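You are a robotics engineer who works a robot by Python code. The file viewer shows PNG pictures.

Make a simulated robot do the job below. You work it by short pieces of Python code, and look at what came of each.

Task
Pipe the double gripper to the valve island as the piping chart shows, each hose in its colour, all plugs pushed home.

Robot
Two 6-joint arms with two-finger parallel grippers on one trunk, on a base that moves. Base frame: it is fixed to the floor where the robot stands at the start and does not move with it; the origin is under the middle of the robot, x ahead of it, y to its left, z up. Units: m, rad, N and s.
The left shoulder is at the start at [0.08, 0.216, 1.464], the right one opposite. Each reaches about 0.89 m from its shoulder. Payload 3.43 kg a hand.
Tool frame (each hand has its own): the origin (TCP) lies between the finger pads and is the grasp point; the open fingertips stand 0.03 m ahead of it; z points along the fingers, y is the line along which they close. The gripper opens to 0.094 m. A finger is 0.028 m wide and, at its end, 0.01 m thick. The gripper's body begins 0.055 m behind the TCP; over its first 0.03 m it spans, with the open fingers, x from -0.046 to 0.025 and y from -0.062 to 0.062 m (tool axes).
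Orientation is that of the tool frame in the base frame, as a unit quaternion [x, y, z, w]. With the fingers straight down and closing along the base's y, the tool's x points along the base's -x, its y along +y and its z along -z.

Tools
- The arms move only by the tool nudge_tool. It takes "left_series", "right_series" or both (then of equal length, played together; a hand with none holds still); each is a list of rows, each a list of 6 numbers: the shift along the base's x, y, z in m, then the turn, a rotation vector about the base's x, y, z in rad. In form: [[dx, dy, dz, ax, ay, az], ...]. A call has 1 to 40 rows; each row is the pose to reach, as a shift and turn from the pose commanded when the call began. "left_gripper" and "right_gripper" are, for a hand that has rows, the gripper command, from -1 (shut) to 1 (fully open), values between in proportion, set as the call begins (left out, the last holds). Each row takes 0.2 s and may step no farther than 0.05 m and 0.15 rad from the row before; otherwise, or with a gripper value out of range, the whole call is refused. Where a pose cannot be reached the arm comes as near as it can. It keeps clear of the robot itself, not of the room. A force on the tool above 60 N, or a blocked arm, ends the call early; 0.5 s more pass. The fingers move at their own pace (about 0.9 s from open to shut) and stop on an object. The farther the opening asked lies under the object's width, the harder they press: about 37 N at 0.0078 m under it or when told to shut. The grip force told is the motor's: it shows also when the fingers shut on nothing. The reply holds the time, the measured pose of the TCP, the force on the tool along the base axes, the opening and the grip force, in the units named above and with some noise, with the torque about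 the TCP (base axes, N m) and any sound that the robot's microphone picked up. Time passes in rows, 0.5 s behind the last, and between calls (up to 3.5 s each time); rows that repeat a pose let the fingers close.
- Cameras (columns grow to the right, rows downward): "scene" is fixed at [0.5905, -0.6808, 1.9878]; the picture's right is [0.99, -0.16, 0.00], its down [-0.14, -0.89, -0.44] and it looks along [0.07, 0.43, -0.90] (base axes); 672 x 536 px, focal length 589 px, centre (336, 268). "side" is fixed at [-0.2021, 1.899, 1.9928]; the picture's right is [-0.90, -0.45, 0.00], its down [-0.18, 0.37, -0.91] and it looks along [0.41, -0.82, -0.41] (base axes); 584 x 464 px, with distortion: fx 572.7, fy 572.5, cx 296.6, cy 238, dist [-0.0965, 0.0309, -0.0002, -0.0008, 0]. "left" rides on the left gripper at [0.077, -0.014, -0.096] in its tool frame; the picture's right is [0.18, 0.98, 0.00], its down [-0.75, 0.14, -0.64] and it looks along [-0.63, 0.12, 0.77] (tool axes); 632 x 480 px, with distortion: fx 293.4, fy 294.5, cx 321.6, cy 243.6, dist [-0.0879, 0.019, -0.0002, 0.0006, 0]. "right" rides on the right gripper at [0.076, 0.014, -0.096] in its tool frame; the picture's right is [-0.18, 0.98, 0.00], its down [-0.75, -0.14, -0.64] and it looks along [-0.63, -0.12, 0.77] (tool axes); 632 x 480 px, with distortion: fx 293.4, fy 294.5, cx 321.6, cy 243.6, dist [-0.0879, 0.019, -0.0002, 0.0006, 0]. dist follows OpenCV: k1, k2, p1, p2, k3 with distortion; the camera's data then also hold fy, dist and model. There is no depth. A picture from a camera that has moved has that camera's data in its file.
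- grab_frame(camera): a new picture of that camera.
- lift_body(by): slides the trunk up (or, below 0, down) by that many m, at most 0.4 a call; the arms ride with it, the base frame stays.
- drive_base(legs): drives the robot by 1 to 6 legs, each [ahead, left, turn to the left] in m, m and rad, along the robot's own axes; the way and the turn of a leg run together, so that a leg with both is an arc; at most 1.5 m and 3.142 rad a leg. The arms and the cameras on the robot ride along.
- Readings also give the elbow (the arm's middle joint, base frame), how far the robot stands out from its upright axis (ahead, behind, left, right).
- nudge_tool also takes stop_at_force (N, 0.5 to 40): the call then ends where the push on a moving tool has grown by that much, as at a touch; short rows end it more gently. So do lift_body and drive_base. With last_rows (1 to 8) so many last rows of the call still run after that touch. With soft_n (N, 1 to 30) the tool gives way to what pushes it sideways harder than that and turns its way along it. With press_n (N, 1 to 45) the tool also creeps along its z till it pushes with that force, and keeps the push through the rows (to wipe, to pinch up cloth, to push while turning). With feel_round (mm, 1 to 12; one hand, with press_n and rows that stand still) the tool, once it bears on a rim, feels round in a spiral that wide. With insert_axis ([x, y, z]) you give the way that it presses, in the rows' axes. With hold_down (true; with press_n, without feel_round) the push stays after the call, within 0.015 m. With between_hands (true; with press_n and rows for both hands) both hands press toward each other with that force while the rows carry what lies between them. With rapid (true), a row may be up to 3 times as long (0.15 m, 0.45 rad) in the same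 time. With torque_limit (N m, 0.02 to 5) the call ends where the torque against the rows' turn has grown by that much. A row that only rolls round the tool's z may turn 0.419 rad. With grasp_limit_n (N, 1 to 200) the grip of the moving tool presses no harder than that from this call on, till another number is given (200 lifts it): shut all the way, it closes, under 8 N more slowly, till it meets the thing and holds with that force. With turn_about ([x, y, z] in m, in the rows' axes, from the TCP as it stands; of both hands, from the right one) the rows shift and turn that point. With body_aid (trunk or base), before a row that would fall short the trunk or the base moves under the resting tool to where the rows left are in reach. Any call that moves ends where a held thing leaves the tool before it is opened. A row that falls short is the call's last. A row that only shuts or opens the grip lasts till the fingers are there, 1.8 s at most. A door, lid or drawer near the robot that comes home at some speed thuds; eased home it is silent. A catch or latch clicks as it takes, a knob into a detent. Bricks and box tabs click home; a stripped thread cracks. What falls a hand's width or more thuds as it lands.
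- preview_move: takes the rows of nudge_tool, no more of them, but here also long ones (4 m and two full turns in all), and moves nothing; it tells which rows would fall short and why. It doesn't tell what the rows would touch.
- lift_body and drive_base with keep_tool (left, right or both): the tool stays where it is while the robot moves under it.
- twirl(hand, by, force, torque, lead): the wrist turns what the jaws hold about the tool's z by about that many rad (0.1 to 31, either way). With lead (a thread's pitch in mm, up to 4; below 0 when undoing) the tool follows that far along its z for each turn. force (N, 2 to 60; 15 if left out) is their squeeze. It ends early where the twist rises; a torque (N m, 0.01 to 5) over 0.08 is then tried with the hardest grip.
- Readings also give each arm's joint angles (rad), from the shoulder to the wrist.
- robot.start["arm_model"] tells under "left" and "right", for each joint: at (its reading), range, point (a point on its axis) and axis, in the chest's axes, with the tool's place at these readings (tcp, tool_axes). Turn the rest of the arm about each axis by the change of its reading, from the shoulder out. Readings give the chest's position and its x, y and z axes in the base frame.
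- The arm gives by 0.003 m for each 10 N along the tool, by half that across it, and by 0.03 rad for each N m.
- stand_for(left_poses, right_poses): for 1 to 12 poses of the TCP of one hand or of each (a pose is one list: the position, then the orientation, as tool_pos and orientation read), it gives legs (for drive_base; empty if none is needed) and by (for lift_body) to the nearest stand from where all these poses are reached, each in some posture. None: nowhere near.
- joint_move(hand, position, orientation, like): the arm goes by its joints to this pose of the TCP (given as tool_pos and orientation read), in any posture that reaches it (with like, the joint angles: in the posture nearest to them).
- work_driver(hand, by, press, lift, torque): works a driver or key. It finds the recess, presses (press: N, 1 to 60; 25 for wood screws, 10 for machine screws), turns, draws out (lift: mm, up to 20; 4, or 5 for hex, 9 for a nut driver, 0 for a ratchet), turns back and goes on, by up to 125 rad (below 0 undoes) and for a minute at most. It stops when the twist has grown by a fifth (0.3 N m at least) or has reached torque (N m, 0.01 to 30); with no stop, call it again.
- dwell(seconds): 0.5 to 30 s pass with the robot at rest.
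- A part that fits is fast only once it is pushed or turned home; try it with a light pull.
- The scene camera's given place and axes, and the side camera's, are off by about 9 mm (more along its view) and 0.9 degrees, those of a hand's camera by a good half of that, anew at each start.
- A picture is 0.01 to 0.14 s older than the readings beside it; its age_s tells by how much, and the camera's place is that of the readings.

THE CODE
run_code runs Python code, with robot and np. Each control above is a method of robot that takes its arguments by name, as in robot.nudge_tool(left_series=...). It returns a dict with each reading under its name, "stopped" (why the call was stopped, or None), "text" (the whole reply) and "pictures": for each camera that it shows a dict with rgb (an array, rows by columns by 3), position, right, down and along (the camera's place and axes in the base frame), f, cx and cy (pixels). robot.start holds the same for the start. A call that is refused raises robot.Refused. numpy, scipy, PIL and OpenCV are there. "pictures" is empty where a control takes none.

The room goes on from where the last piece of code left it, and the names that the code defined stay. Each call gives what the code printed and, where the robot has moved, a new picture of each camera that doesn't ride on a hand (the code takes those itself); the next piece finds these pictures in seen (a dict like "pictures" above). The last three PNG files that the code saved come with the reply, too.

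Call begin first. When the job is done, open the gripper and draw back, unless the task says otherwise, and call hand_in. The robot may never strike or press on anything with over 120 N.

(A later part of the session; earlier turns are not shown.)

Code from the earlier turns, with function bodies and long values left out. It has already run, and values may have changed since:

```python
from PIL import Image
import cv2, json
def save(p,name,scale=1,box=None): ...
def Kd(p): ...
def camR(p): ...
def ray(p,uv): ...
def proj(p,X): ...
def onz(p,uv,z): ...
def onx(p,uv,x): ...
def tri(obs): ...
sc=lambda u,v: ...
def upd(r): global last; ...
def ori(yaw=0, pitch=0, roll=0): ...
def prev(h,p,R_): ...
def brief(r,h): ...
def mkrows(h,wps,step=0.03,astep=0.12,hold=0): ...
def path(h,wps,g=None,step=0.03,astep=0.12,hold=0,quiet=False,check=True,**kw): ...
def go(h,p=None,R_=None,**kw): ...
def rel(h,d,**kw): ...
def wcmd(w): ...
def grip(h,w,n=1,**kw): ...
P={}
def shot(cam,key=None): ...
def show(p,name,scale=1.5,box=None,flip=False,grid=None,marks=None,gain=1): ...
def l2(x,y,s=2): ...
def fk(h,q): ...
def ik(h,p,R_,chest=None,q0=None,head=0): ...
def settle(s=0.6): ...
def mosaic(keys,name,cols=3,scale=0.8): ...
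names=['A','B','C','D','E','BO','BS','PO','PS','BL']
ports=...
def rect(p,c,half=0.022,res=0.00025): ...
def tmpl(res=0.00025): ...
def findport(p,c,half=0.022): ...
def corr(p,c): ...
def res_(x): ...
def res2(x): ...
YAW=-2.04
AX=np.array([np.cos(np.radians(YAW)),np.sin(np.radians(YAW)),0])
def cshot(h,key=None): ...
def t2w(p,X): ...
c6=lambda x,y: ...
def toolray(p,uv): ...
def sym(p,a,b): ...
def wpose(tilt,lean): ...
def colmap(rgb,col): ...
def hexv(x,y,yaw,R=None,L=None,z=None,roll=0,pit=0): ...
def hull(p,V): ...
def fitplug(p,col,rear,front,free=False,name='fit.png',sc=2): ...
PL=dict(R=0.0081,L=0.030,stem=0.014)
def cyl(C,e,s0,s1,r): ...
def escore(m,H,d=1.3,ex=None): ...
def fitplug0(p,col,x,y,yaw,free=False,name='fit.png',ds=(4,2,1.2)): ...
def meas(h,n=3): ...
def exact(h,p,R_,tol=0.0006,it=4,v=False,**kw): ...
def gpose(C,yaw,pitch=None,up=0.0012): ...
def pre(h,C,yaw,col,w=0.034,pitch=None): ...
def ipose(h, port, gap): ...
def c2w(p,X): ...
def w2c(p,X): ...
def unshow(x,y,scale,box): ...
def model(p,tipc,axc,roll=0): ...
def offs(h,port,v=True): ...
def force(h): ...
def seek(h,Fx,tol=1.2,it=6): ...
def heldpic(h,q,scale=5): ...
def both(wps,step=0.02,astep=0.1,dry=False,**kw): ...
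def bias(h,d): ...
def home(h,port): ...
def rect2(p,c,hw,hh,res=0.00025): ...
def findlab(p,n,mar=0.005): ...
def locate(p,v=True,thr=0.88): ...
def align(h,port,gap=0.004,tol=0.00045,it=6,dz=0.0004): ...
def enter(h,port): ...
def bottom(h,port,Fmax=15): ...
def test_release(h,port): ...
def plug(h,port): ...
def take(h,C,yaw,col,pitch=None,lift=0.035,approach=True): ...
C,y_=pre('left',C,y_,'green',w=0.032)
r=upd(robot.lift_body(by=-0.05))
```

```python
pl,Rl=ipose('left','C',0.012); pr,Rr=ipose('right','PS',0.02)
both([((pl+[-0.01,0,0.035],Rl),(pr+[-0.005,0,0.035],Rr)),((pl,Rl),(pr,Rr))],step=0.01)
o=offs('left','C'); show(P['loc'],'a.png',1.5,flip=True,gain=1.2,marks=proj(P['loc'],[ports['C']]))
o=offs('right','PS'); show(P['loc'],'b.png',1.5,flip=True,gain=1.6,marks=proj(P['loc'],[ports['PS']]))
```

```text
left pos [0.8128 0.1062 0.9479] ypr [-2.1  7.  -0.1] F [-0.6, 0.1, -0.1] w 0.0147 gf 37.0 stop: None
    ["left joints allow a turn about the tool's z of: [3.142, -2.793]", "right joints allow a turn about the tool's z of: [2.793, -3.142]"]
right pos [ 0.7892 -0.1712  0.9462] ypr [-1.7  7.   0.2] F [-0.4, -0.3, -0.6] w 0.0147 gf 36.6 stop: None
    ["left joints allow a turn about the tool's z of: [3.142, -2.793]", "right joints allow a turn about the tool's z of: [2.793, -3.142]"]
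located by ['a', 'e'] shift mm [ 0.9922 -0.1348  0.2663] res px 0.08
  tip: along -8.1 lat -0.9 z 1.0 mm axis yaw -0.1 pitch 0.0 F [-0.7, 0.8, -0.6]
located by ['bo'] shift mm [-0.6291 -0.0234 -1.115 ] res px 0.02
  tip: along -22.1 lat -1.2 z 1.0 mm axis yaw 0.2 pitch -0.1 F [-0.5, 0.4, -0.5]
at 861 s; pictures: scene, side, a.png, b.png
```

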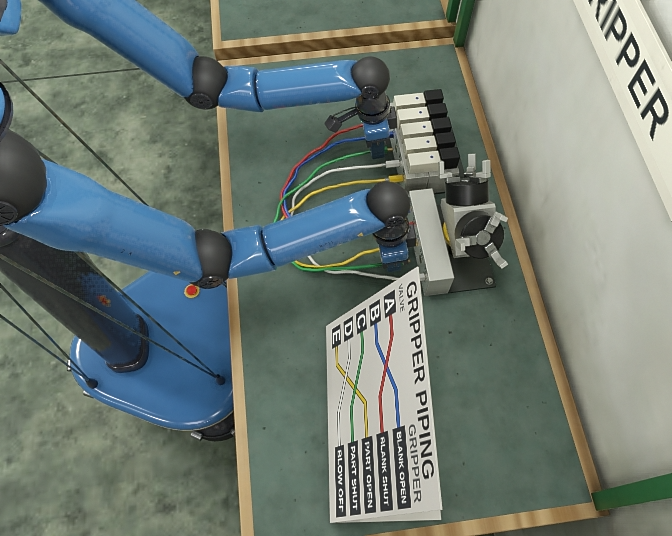

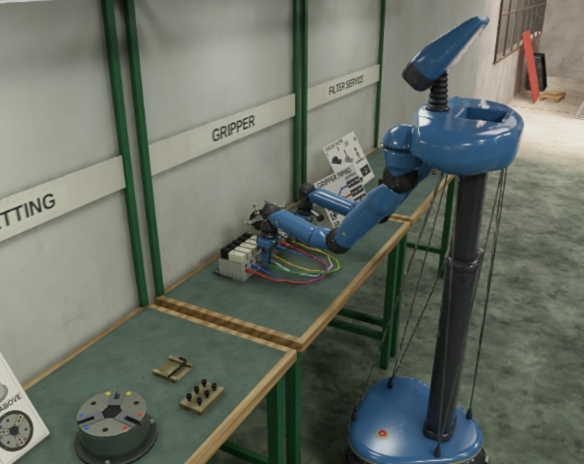

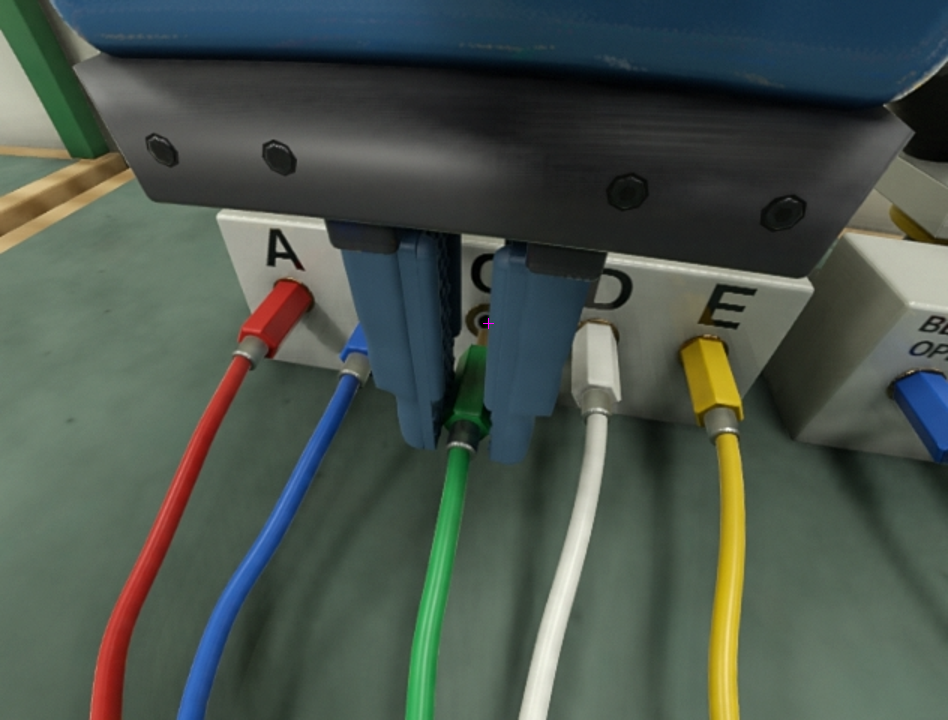

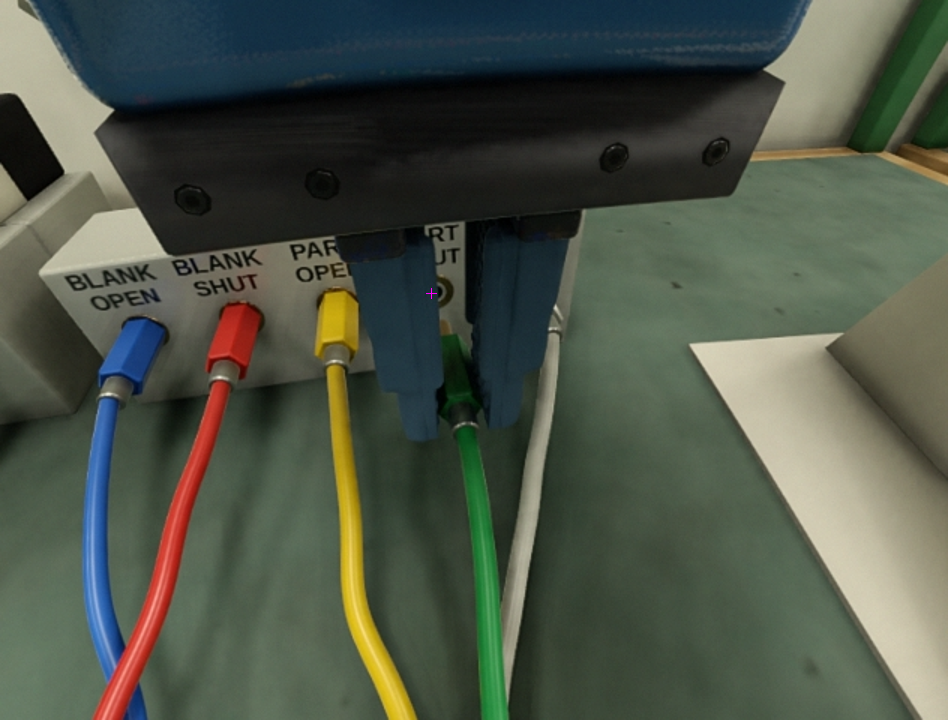

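```python
ok=plug('left','C'); print(ok)
if ok:
    path('left',[([0.80,0.11,1.0],ori(0,10)),([0.72,0.25,1.02],ori(0,20))],quiet=True)
    o=align('right','PS'); offs('right','PS'); Image.fromarray(heldpic('right',P['loc'])).save('a.png')
```

```text
located by ['a', 'e'] shift mm [ 0.9936 -0.2066  0.2468] res px 0.08
  tip: along -8.0 lat -0.8 z 1.0 mm axis yaw -0.1 pitch 0.0 F [-0.6, 1.2, -0.4]
  tip: along -3.7 lat 0.2 z 0.6 mm axis yaw -0.1 pitch 0.1 F [-0.8, -1.2, -0.4]
  tip: along 3.4 lat 0.0 z 0.6 mm axis yaw -0.2 pitch -0.3 F [-4.4, -1.0, -2.8]
  tip: along 6.1 lat 0.0 z 0.6 mm axis yaw -0.2 pitch -0.0 F [-3.5, -2.1, 0.4]
  tip: along 7.4 lat -0.0 z 0.6 mm axis yaw 0.0 pitch -0.3 F [-7.4, 0.6, 0.3]
  tip: along 8.5 lat -0.0 z 0.6 mm axis yaw -0.1 pitch -0.6 F [-11.2, -1.9, 1.1]
   ['heard: snap']
  tip: along 12.2 lat -0.0 z 0.6 mm axis yaw 0.0 pitch -0.4 F [-9.1, 2.1, 1.4]
snap True
  tip: along 13.0 lat -0.0 z 0.6 mm axis yaw 0.0 pitch -0.6 F [-17.0, 2.2, 3.8]
  tip: along 13.0 lat -0.0 z 0.6 mm axis yaw 0.0 pitch -0.7 F [-15.6, 2.7, 3.2]
  F [3.5 0.  0.9]
  tip: along 12.9 lat -0.0 z 0.7 mm axis yaw -0.1 pitch 0.4 F [4.6, -0.1, 1.1]
  F [-0.6  1.8  1. ]
left pos [0.8344 0.1068 0.9461] ypr [-2.4  7.1  0.2] F [-0.5, -0.4, -1.1] w 0.0215 gf 0.0 stop: None
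    ["left joints allow a turn about the tool's z of: [3.142, -2.793]"]
True
located by ['bo'] shift mm [-0.6558  0.0287 -1.098 ] res px 0.02
  tip: along -22.3 lat -0.7 z 1.1 mm axis yaw 0.2 pitch -0.1 F [-1.3, -0.9, -0.7]
  tip: along -3.9 lat -1.1 z 0.4 mm axis yaw 0.1 pitch -0.1 F [0.0, 0.0, -1.0]
  tip: along -3.6 lat -0.0 z 0.9 mm axis yaw 0.1 pitch -0.2 F [-0.3, -0.3, -0.4]
  tip: along -3.7 lat -0.1 z 0.9 mm axis yaw 0.1 pitch -0.2 F [0.5, 1.5, -0.2]
  tip: along -4.3 lat 0.1 z 0.4 mm axis yaw 0.1 pitch -0.0 F [-0.6, 0.3, 0.1]
located by ['bo', 'bs'] shift mm [-0.027   0.1486 -0.7456] res px 0.07
  tip: along -4.2 lat 0.1 z 0.4 mm axis yaw 0.1 pitch -0.0 F [0.0, 0.2, -0.1]
at 903 s; pictures: scene, side, home_left.png, t.png, a.png
```

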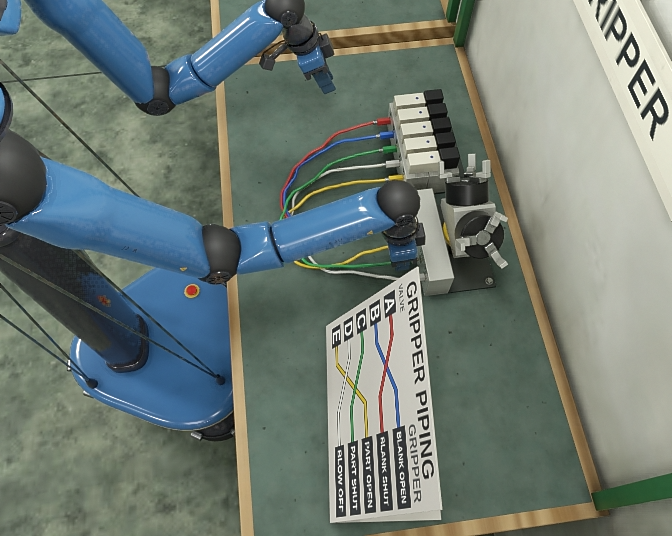

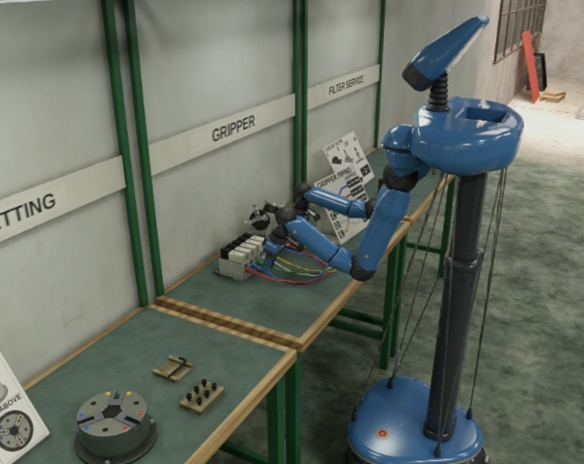

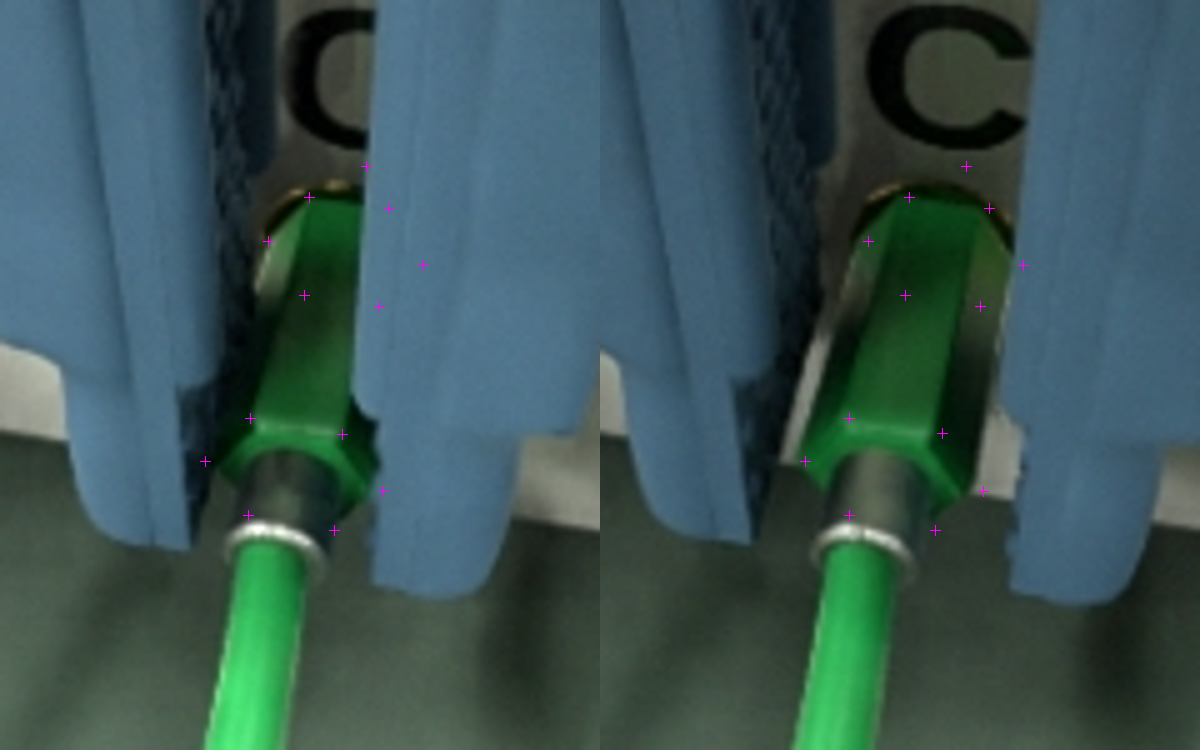

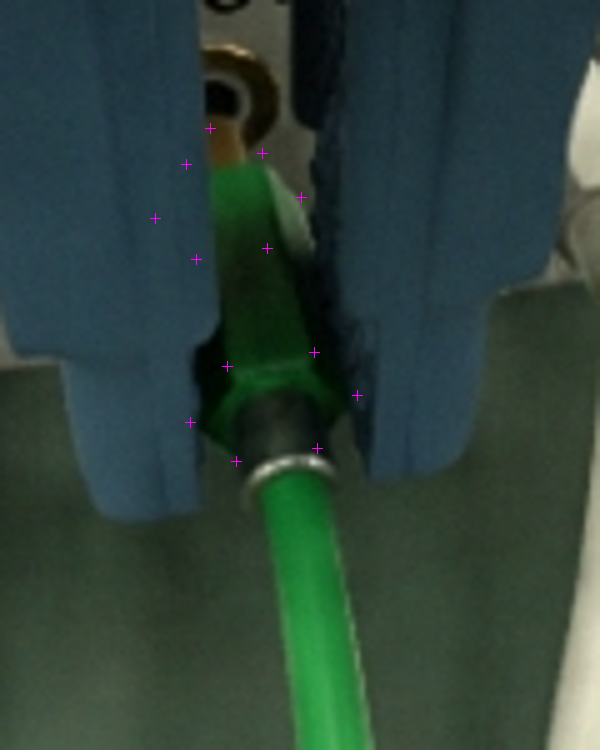

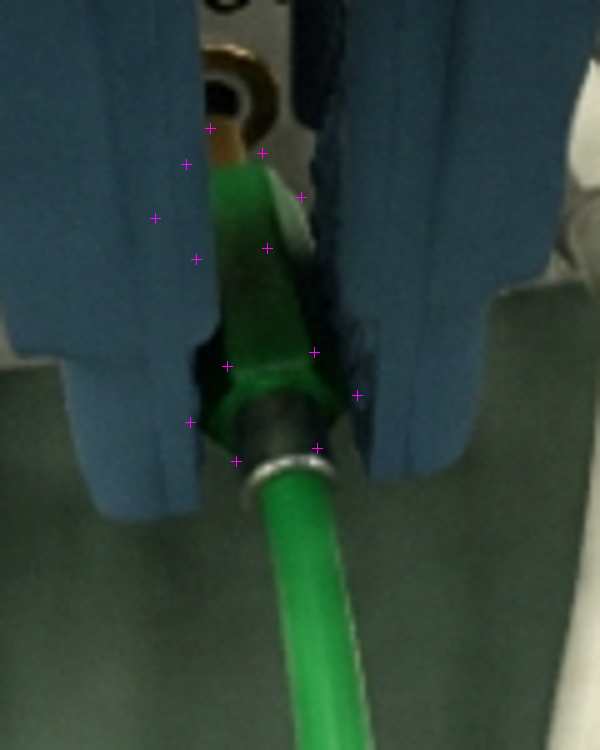

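```python
ok=plug('right','PS'); print(ok)
```

```text
located by ['bo', 'bs'] shift mm [-0.0305  0.1485 -0.7479] res px 0.08
  tip: along -4.2 lat 0.1 z 0.4 mm axis yaw 0.1 pitch -0.0 F [-0.2, -0.9, -1.0]
  tip: along 4.4 lat -0.0 z 0.9 mm axis yaw -0.2 pitch -0.2 F [-3.5, -2.5, 1.9]
  tip: along 7.1 lat -0.2 z 1.0 mm axis yaw -0.1 pitch -0.1 F [-4.2, -0.7, 1.6]
  tip: along 8.1 lat -0.3 z 1.2 mm axis yaw -0.0 pitch -0.5 F [-6.6, -0.2, 1.2]
  tip: along 9.7 lat -0.1 z 0.9 mm axis yaw 0.1 pitch -0.7 F [-10.0, 1.6, 0.8]
   ['heard: snap']
  tip: along 13.4 lat -0.1 z 0.9 mm axis yaw -0.0 pitch -0.5 F [-9.3, -1.4, 3.1]
snap True
  tip: along 13.9 lat -0.2 z 0.9 mm axis yaw -0.1 pitch -0.8 F [-12.5, -0.3, 2.9]
  tip: along 13.9 lat -0.2 z 0.9 mm axis yaw -0.1 pitch -1.0 F [-17.7, -0.6, 4.5]
  tip: along 14.3 lat 0.0 z 0.6 mm axis yaw 0.0 pitch -1.0 F [-17.7, -0.1, 4.4]
  F [ 3.4 -0.6  2.8]
  tip: along 14.1 lat -0.1 z 1.0 mm axis yaw -0.0 pitch 0.3 F [3.5, -1.0, 0.7]
  F [ 0.2 -2.5  0.4]
right pos [ 0.8256 -0.1713  0.9473] ypr [-2.  7.  0.] F [0.5, -0.6, 1.5] w 0.0215 gf 0.0 stop: None
    ["right joints allow a turn about the tool's z of: [2.793, -2.967]"]
True
at 931 s; pictures: scene, side, t.png, home_right.png
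```

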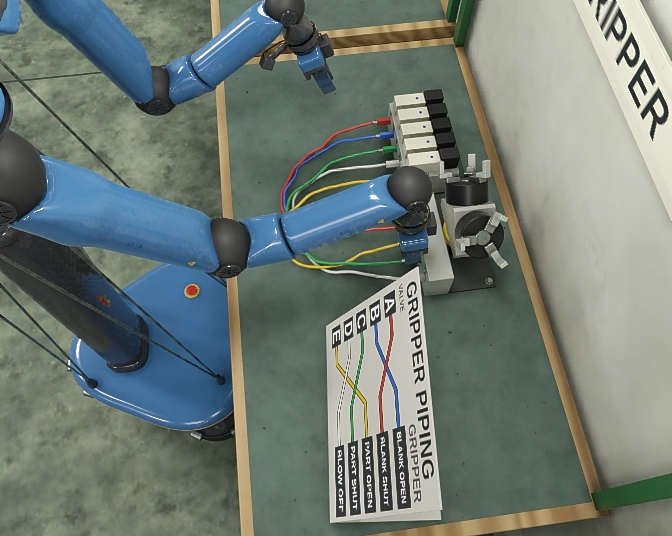

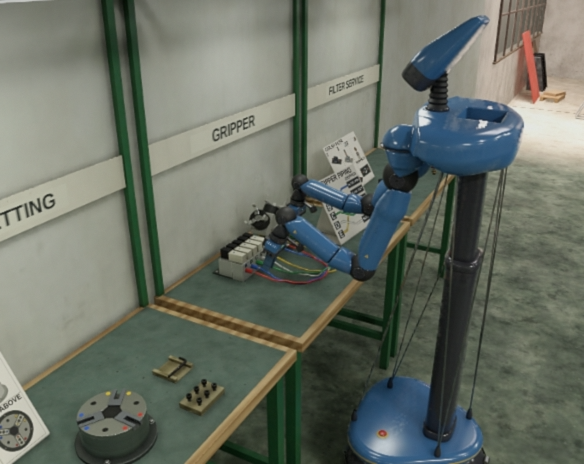

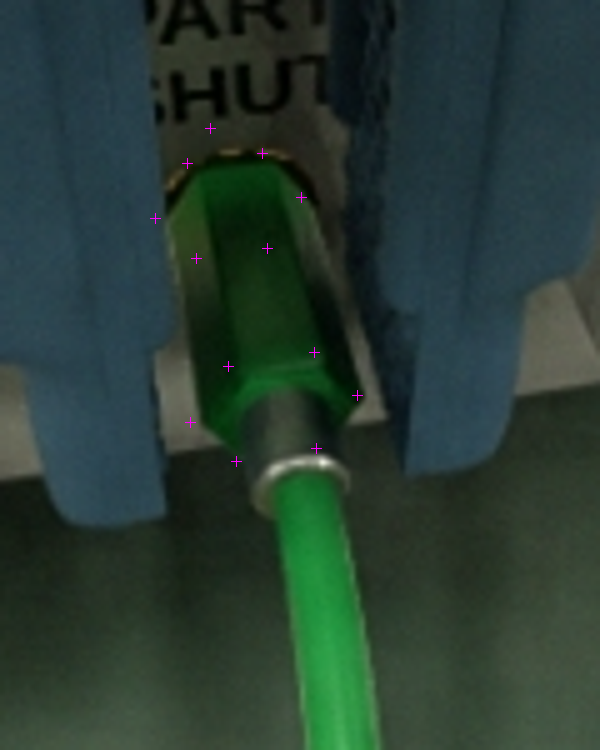

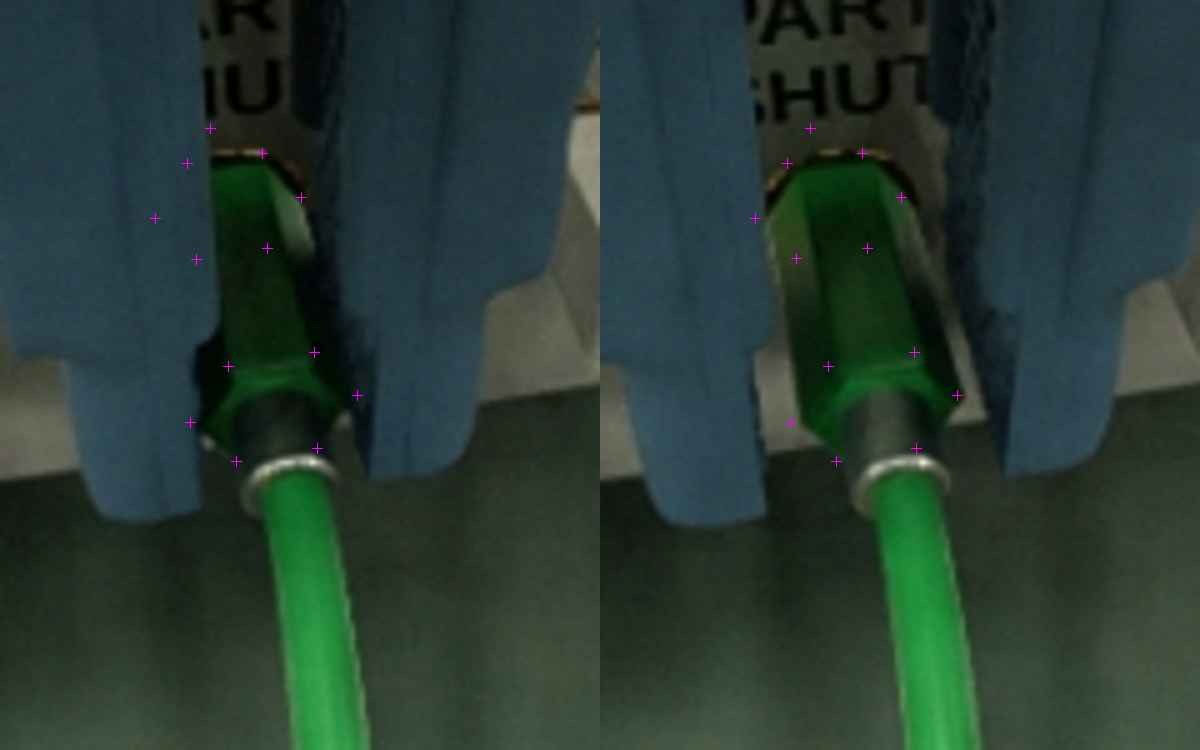

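```python
go('right',[0.815,-0.17,1.0],ori(0,8),quiet=True)
go('right',[0.84,-0.125,1.02],ori(-2,12),g=1,quiet=True)
go('left',[0.81,0.11,1.03],ori(-2,15),g=1,quiet=True); settle(1)
ql=locate(cshot('left')); qr=locate(cshot('right'))
def seated(ns): return np.vstack([hexv(*(ports[n]-AX*(0.0007+PL['L']/2))[:2],YAW,z=ports[n][2])[[1,2,7,8]] for n in ns])
show(ql,'a.png',4,(170,80,490,290),flip=True,gain=1.3,marks=proj(ql,seated(names[:5])))
show(qr,'b.png',4,(150,50,500,270),flip=True,gain=1.7,marks=proj(qr,seated(names[5:])))
```

```text
located by ['b', 'c', 'd', 'bo'] shift mm [-0.1417  0.5596  0.0433] res px 0.07
located by ['e', 'bo', 'bs', 'po', 'ps', 'bl'] shift mm [-1.1962  0.3814 -0.857 ] res px 0.21
at 936 s; pictures: scene, side, a.png, b.png
```

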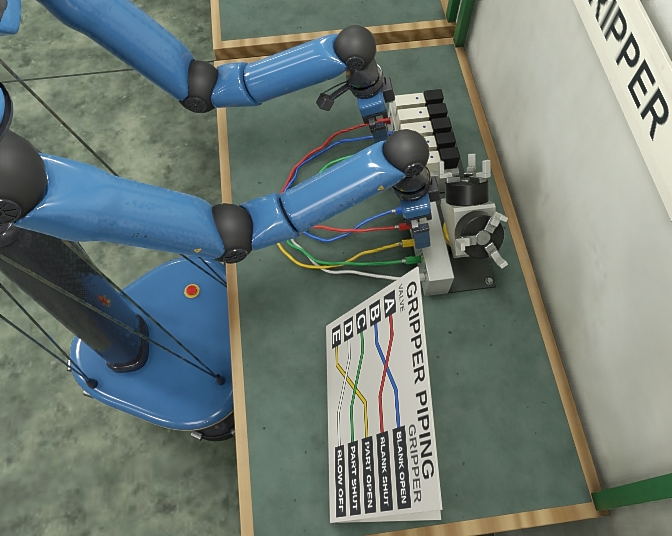

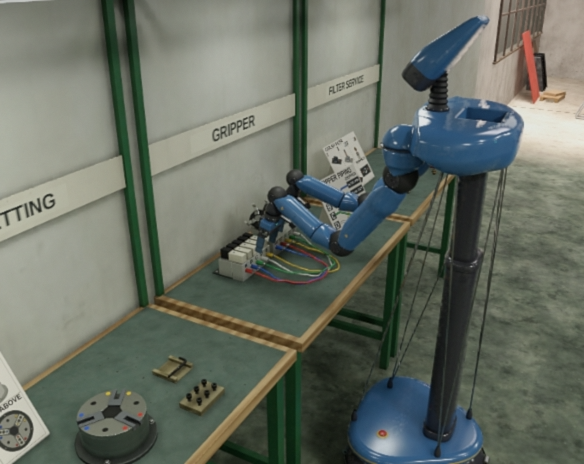

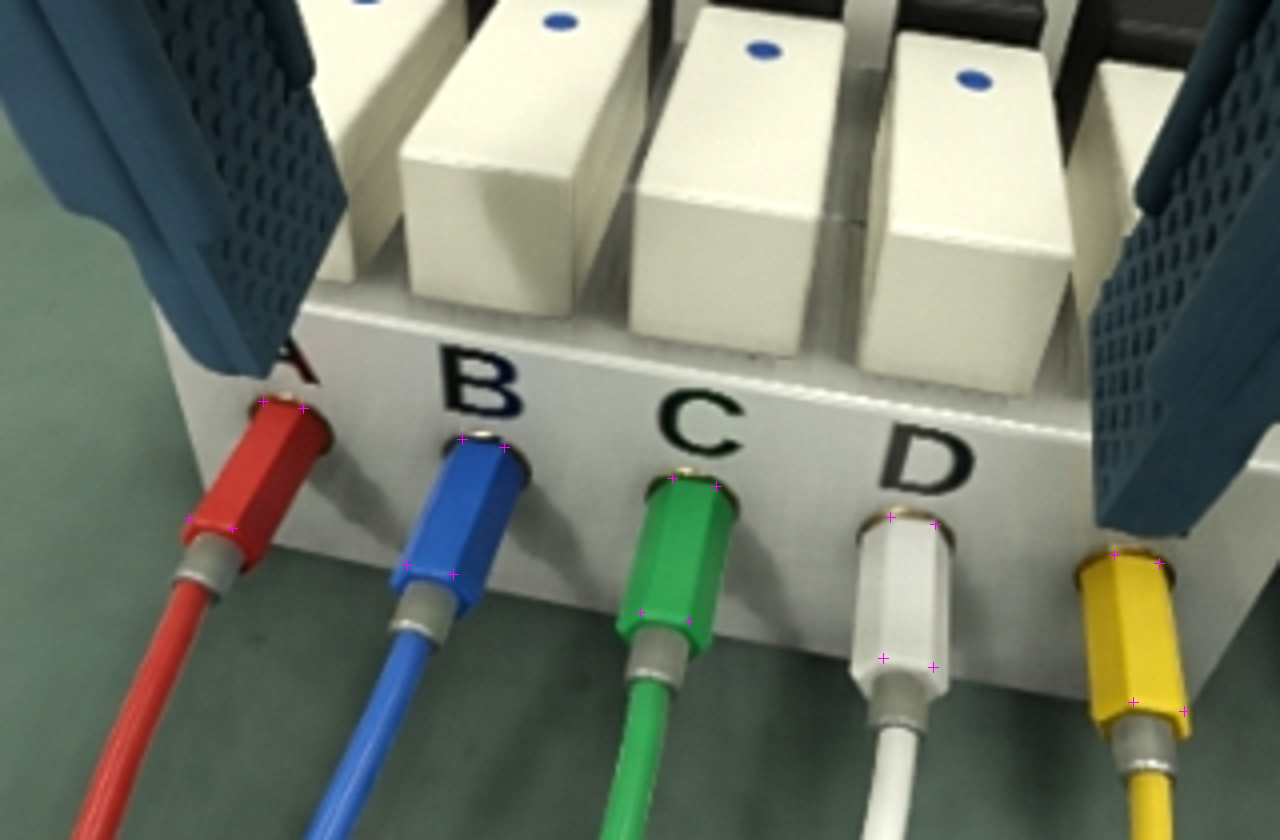

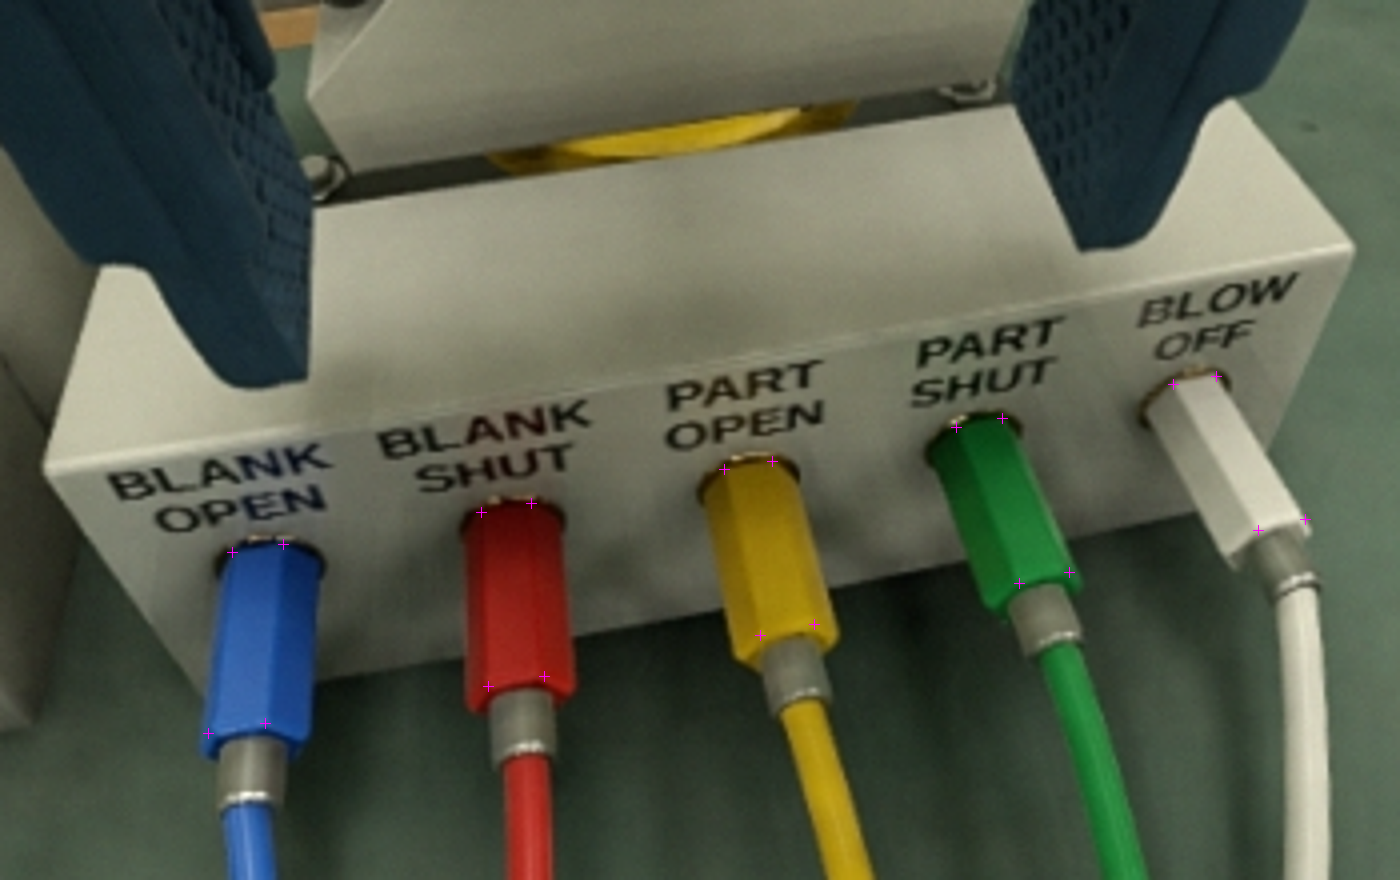

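```python
both([(([0.74,0.16,1.08],ori(0,25)),([0.74,-0.12,1.08],ori(0,25))),(([0.66,0.26,1.10],ori(0,35)),([0.62,-0.17,1.10],ori(0,35)))])
r=upd(robot.lift_body(by=0.05)); r=upd(robot.drive_base(legs=[[-0.18,0,0]])); print(r['stopped']); settle(3); print(last['text'])
S2=shot('scene'); S0=robot.start['pictures']['scene']
g=lambda p:p['rgb'][300:530,320:450].mean(2).astype(np.float32)
print('chart shift px',cv2.phaseCorrelate(g(S0),g(S2)))
show(S2,'a.png',3,(220,60,540,340))
```

```text
left pos [0.6591 0.2613 1.099 ] ypr [-0.3 34.9  0.1] F [-1.0, 0.7, 0.0] w 0.0944 gf 0.0 stop: None
    ["left joints allow a turn about the tool's z of: [2.793, -2.967]", "right joints allow a turn about the tool's z of: [2.793, -3.142]"]
right pos [ 0.6199 -0.1686  1.1023] ypr [-0.3 35.3  0.4] F [0.4, -0.2, 0.5] w 0.0939 gf 0.0 stop: None
    ["left joints allow a turn about the tool's z of: [2.793, -2.967]", "right joints allow a turn about the tool's z of: [2.793, -3.142]"]
None
t: 945.0
left_tool_pos: [0.4741, 0.2595, 1.1493]
left_orientation: [0.002, 0.954, 0.001, 0.299]
left_wrist_force: [-0.1, -0.3, 1.0]
left_mean force: [0.03, -0.05, -0.13]
left_ft_torque: [0.02, -0.03, -0.02]
left_width: 0.0944
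left_grasp_force: 0.1
left_joint angles: [0.155, 0.038, 0.0, 2.386, 0.094, -1.82, -0.11]
left_elbow: [0.1216, 0.2271, 1.1011]
right_tool_pos: [0.4339, -0.1696, 1.151]
right_orientation: [0.0, 0.953, 0.003, 0.302]
right_wrist_force: [0.3, -0.3, 0.0]
right_mean force: [-0.11, 0.04, -0.1]
right_ft_torque: [-0.01, 0.02, 0.0]
right_width: 0.0939
right_grasp_force: 0.1
right_joint angles: [-0.18, -0.061, 0.0, 2.505, -0.101, -1.834, 0.126]
right_elbow: [0.083, -0.2151, 1.0989]
trunk travel left (down, up): [-0.795, 0.045]
robot x, y, heading: [-0.0092, -0.0015, -0.001]
stands out: [0.511, 0.339, 0.322, 0.311]
chest position: [-0.0077, 0.0003, 1.4621]
chest axes: [[1.0, 0.0011, -0.0003], [-0.0011, 1.0, 0.0], [0.0003, 0.0, 1.0]]
chart shift px ((0.5100581270668698, -0.00686490041849197), 0.9853816601670818)
at 945 s; pictures: scene, side, a.png
```

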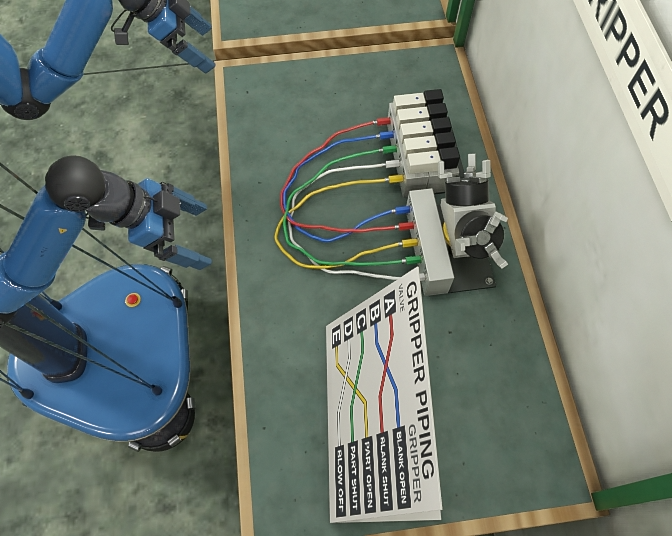

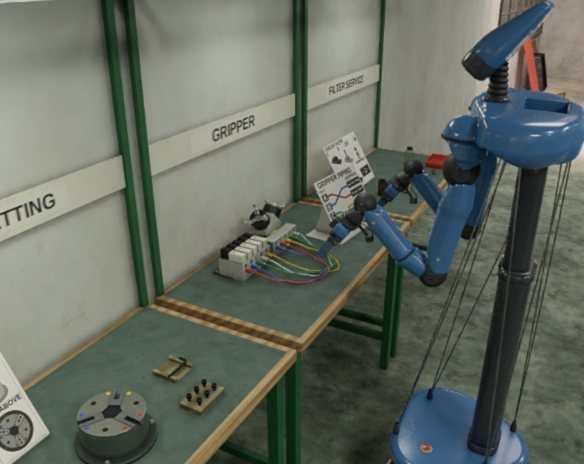

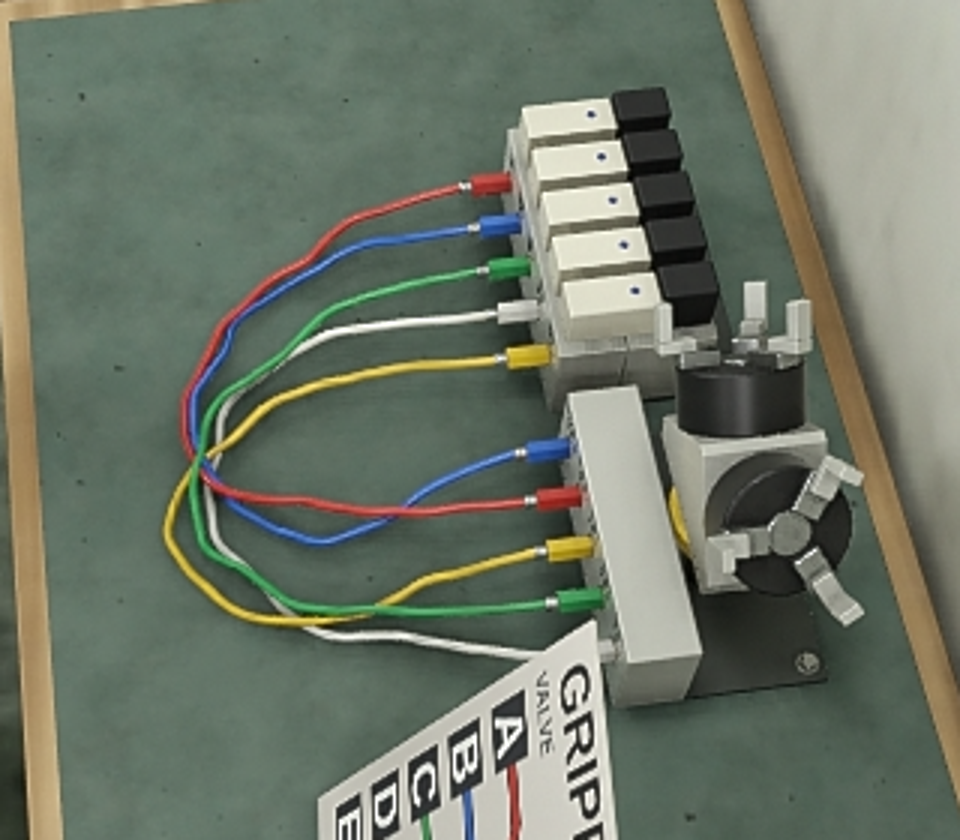

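Request:
hand_in()

```text
Handed in.
```

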